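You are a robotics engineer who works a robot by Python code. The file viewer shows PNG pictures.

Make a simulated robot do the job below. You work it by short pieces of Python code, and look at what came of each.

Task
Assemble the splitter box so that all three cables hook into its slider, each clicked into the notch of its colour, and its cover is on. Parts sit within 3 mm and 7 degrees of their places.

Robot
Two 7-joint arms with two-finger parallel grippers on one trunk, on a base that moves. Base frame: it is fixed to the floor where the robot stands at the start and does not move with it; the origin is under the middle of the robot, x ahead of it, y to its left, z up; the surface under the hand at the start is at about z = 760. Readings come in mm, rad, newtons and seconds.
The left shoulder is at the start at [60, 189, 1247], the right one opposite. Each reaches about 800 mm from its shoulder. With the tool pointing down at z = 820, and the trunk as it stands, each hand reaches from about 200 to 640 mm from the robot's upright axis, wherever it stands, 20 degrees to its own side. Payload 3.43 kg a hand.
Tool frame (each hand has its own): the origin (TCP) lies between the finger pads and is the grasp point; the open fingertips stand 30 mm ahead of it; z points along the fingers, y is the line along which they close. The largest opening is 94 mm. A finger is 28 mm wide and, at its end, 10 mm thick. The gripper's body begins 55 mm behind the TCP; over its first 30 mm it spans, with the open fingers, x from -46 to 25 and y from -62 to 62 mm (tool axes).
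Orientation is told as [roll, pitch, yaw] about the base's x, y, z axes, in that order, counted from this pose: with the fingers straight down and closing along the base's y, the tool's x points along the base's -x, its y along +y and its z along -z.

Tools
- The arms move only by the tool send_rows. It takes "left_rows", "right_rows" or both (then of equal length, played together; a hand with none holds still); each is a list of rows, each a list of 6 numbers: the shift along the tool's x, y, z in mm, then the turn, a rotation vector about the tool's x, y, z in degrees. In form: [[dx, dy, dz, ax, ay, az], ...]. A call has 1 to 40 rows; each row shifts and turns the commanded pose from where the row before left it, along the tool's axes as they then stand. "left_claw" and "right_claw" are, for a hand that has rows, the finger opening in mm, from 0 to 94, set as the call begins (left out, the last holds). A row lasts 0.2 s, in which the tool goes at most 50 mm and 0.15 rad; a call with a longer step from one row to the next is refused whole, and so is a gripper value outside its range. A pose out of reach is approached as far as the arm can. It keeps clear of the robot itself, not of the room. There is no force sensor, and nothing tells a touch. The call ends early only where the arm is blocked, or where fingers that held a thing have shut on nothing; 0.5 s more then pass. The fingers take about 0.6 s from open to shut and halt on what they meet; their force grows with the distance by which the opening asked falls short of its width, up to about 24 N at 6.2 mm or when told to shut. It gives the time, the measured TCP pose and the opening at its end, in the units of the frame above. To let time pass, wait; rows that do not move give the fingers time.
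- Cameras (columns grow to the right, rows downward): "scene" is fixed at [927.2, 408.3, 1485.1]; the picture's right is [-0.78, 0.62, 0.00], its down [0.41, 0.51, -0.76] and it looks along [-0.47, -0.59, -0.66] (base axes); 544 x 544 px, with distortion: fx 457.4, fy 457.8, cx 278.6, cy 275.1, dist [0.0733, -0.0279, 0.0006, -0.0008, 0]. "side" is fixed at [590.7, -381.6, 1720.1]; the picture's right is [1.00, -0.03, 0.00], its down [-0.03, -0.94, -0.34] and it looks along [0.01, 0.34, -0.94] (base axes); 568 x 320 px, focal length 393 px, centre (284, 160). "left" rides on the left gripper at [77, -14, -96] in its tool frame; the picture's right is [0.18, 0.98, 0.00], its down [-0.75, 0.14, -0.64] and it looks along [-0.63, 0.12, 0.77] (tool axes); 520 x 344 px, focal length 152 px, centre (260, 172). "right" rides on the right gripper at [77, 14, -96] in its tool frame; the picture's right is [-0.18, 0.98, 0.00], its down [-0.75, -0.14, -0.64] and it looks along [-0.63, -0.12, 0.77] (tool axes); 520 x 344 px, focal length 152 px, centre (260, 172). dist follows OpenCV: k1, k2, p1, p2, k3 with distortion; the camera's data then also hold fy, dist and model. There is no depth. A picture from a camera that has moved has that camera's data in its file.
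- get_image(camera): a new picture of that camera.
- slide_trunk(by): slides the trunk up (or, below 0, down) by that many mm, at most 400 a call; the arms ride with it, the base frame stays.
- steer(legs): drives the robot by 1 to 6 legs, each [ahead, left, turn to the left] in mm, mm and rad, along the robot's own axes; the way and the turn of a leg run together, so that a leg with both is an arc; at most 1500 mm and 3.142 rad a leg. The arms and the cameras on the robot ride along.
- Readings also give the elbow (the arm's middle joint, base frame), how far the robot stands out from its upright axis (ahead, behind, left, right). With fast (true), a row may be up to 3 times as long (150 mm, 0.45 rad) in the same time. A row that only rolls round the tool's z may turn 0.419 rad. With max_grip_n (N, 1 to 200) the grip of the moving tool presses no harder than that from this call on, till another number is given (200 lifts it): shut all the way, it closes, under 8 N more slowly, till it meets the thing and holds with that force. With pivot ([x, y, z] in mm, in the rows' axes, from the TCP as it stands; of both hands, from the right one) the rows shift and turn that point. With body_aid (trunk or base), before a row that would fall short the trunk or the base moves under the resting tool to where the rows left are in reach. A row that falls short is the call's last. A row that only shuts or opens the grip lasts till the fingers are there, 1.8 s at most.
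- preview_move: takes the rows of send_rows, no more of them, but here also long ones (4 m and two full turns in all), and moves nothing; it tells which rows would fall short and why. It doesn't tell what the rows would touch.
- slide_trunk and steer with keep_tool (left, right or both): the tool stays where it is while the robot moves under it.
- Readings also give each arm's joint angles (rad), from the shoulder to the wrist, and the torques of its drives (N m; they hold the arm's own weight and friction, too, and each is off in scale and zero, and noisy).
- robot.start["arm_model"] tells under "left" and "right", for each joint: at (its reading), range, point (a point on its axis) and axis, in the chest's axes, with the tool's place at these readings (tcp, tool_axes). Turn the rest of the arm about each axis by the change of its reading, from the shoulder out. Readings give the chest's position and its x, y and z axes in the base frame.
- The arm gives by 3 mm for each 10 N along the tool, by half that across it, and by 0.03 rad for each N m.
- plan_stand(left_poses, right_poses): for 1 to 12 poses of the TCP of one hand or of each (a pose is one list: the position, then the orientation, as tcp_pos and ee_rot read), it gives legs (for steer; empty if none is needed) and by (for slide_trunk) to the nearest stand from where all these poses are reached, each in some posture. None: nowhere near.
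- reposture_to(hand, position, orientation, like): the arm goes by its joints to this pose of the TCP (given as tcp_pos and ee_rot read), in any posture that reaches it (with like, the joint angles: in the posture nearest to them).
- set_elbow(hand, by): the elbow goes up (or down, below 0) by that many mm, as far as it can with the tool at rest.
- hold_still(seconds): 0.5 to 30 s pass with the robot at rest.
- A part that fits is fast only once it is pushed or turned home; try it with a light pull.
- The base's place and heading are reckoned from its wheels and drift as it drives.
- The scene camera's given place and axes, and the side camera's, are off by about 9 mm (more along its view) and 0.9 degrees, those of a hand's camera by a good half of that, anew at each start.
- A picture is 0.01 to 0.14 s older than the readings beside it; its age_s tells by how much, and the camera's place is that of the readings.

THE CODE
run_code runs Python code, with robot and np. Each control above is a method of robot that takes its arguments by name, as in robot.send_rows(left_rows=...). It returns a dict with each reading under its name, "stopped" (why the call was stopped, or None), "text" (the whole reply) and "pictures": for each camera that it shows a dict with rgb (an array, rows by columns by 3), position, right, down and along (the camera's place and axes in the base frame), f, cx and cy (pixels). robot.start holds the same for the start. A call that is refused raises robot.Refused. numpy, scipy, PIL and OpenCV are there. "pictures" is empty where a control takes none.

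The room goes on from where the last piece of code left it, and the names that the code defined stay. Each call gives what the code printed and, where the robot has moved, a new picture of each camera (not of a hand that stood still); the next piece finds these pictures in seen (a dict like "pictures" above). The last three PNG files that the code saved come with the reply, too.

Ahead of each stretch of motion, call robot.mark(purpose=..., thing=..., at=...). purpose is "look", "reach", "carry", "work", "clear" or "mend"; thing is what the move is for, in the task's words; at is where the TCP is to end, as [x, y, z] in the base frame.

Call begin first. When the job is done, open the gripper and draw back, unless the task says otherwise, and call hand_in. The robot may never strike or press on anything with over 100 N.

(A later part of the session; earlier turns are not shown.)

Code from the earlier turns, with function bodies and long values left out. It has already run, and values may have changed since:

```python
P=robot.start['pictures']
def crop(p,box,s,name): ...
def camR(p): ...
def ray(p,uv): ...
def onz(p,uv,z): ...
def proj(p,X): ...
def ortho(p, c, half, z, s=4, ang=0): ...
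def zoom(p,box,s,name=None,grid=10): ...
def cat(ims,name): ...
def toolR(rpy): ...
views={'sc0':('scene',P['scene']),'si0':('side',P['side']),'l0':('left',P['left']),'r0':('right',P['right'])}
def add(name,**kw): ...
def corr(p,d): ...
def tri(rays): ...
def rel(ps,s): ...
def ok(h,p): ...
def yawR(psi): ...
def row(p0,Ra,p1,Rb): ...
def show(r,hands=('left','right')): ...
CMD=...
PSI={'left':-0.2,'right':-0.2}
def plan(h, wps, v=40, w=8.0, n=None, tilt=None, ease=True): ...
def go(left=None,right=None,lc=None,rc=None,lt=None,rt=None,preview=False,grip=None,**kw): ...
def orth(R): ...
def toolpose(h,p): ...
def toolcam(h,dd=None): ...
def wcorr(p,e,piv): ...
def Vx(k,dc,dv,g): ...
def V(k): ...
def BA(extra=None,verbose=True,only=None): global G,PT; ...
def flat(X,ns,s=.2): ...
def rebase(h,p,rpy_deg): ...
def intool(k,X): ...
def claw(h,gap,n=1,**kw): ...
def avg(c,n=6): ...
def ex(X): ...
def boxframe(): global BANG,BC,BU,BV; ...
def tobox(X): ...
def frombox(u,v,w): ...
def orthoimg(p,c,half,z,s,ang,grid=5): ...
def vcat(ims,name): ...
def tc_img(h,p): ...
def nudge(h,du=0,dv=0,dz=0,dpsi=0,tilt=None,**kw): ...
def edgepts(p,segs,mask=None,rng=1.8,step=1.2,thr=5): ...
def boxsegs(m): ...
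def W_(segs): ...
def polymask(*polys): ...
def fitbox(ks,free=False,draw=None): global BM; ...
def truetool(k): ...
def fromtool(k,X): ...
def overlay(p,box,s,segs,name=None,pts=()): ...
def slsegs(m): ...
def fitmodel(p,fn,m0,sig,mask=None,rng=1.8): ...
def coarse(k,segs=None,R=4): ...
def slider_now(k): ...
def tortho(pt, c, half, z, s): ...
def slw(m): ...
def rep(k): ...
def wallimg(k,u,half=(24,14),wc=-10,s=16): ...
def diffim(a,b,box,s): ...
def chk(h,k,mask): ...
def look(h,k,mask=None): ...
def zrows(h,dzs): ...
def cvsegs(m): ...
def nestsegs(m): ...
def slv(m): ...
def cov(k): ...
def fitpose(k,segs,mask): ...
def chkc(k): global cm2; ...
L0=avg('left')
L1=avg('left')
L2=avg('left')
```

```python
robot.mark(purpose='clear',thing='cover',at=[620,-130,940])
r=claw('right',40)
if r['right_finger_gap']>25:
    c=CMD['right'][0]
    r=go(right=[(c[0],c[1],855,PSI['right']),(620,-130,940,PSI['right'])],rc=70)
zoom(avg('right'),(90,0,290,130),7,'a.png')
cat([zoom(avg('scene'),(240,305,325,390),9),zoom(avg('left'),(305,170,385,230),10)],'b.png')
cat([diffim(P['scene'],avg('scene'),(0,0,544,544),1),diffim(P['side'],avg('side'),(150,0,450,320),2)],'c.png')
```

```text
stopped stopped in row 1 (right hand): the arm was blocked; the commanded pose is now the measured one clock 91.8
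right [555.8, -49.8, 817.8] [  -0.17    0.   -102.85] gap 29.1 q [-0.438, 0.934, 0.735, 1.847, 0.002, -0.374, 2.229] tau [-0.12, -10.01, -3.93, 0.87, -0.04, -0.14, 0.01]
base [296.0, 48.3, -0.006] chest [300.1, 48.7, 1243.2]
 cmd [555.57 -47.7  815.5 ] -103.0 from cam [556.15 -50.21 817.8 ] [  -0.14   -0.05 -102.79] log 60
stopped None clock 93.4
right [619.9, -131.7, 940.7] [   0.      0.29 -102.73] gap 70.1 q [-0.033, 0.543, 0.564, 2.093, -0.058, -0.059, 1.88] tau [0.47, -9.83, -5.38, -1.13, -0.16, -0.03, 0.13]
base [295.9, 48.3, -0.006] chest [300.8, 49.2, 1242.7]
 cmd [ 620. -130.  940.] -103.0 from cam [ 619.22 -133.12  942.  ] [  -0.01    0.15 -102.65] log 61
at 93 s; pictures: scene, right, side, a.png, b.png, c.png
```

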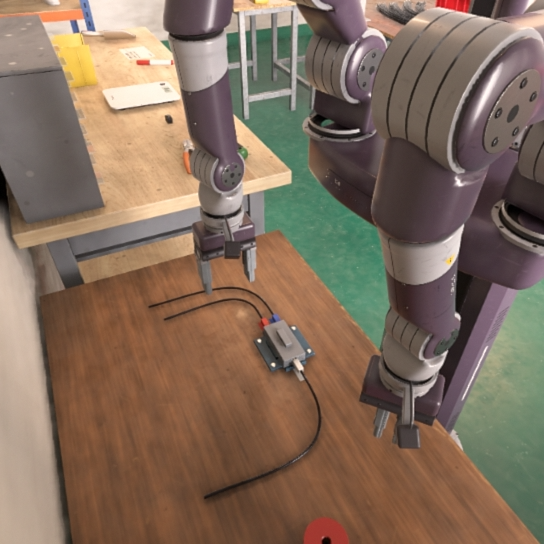

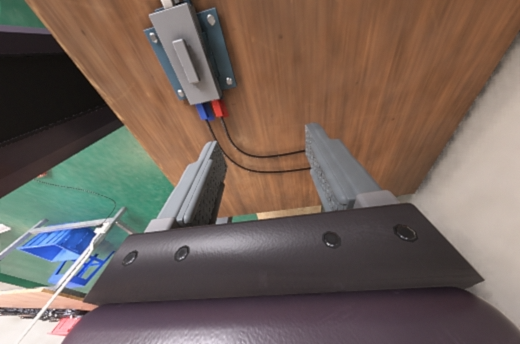

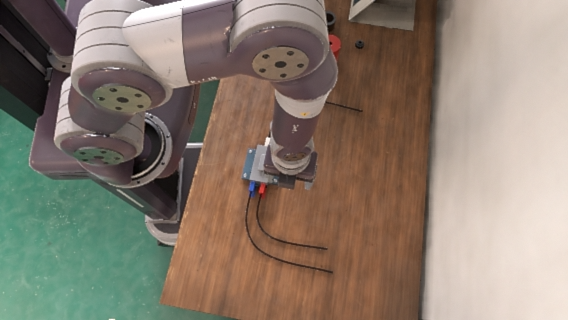

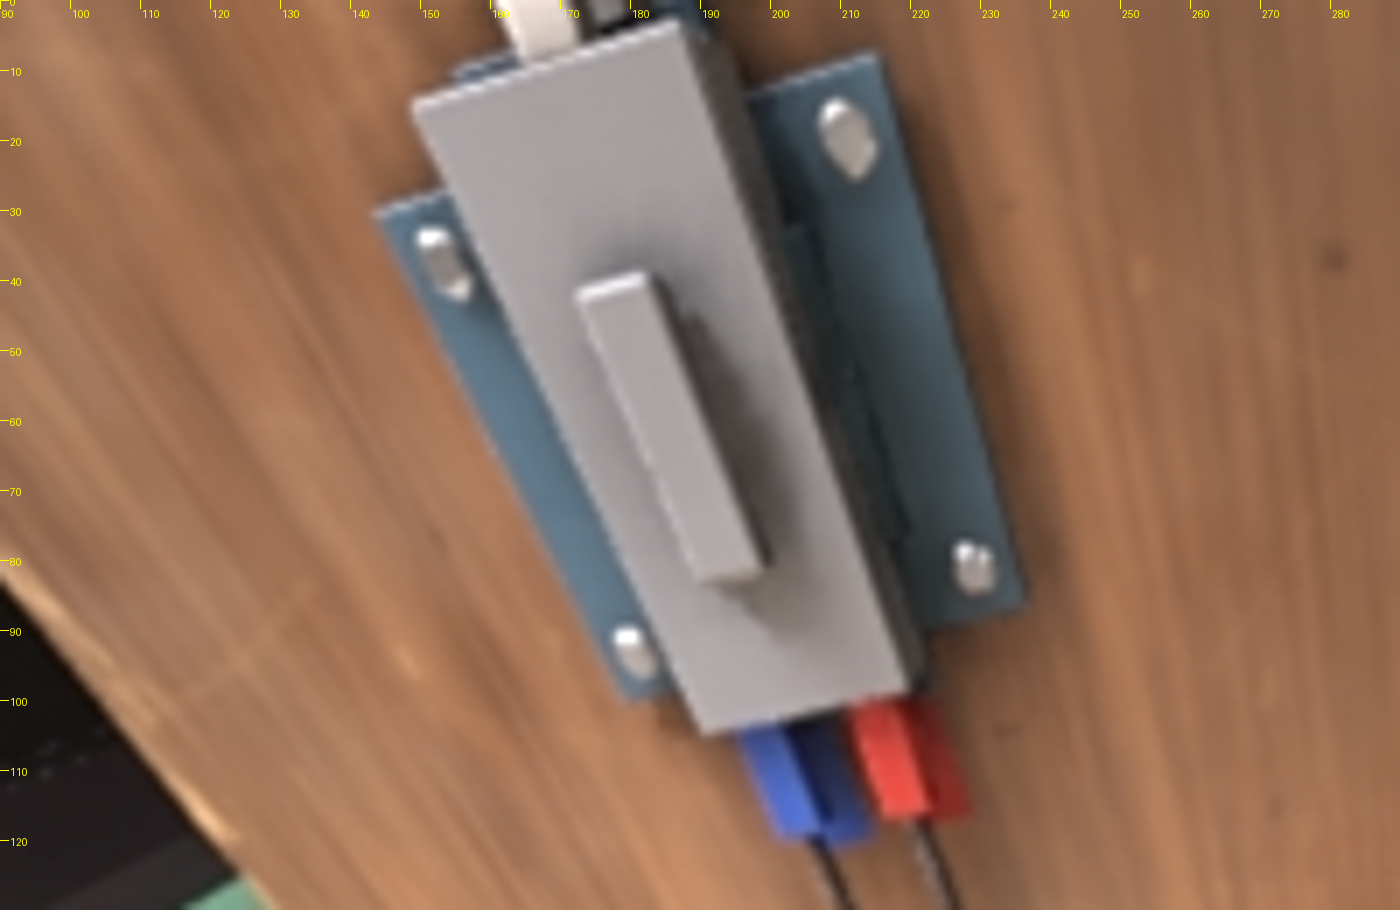

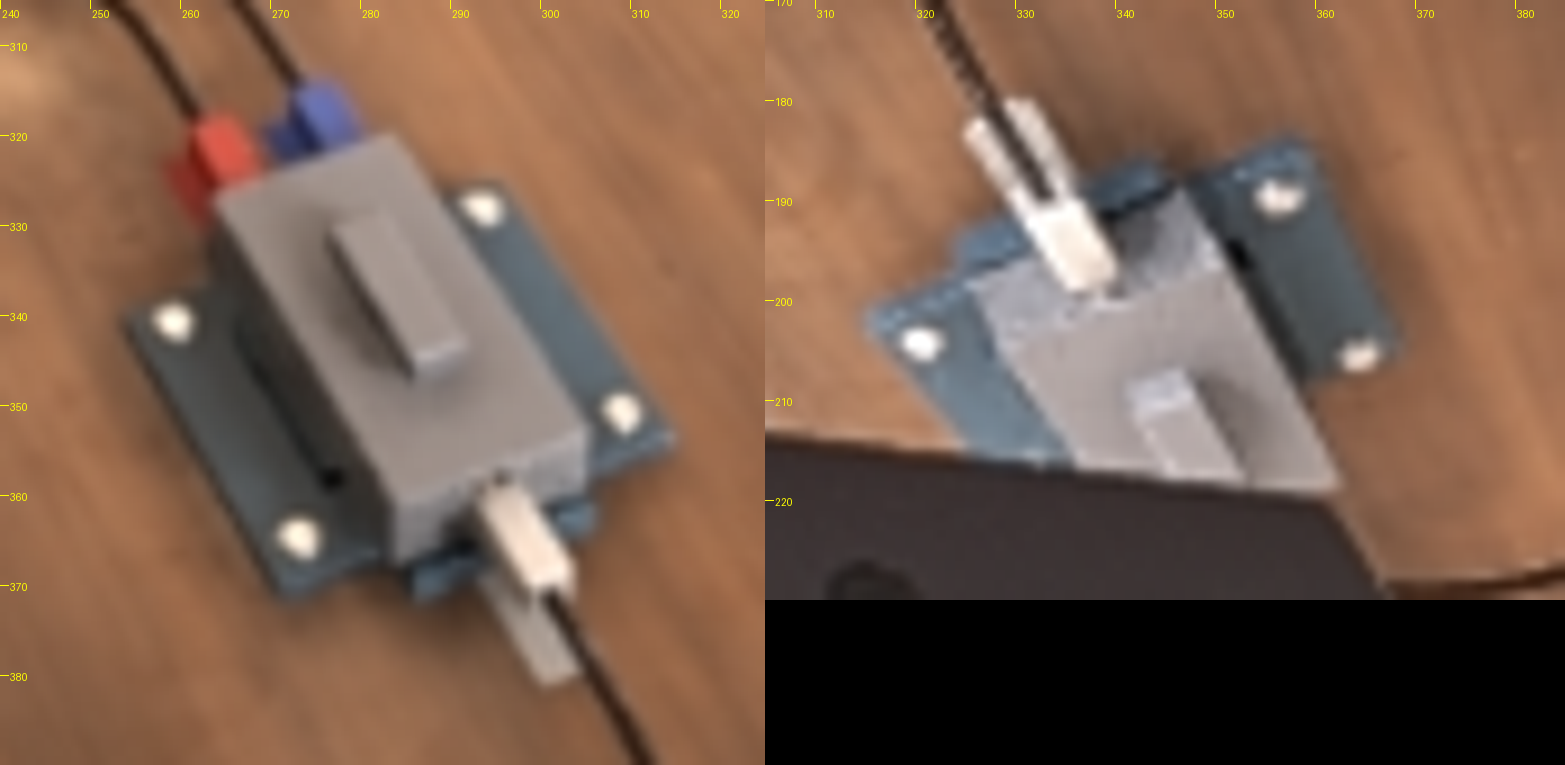

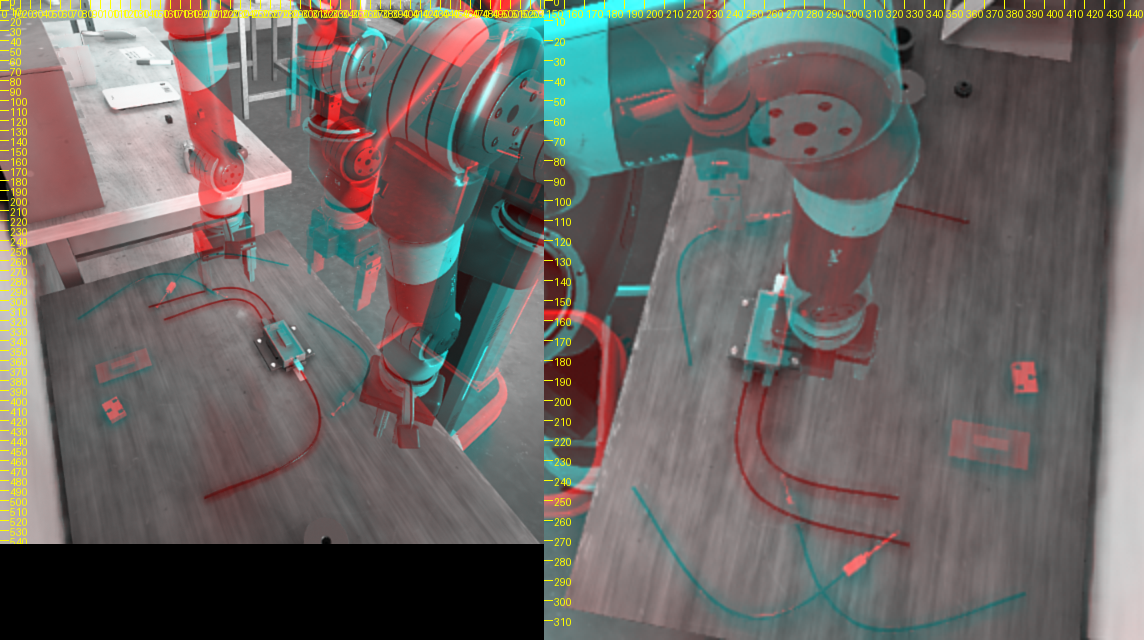

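Request:
hand_in()

```text
Handed in.
```

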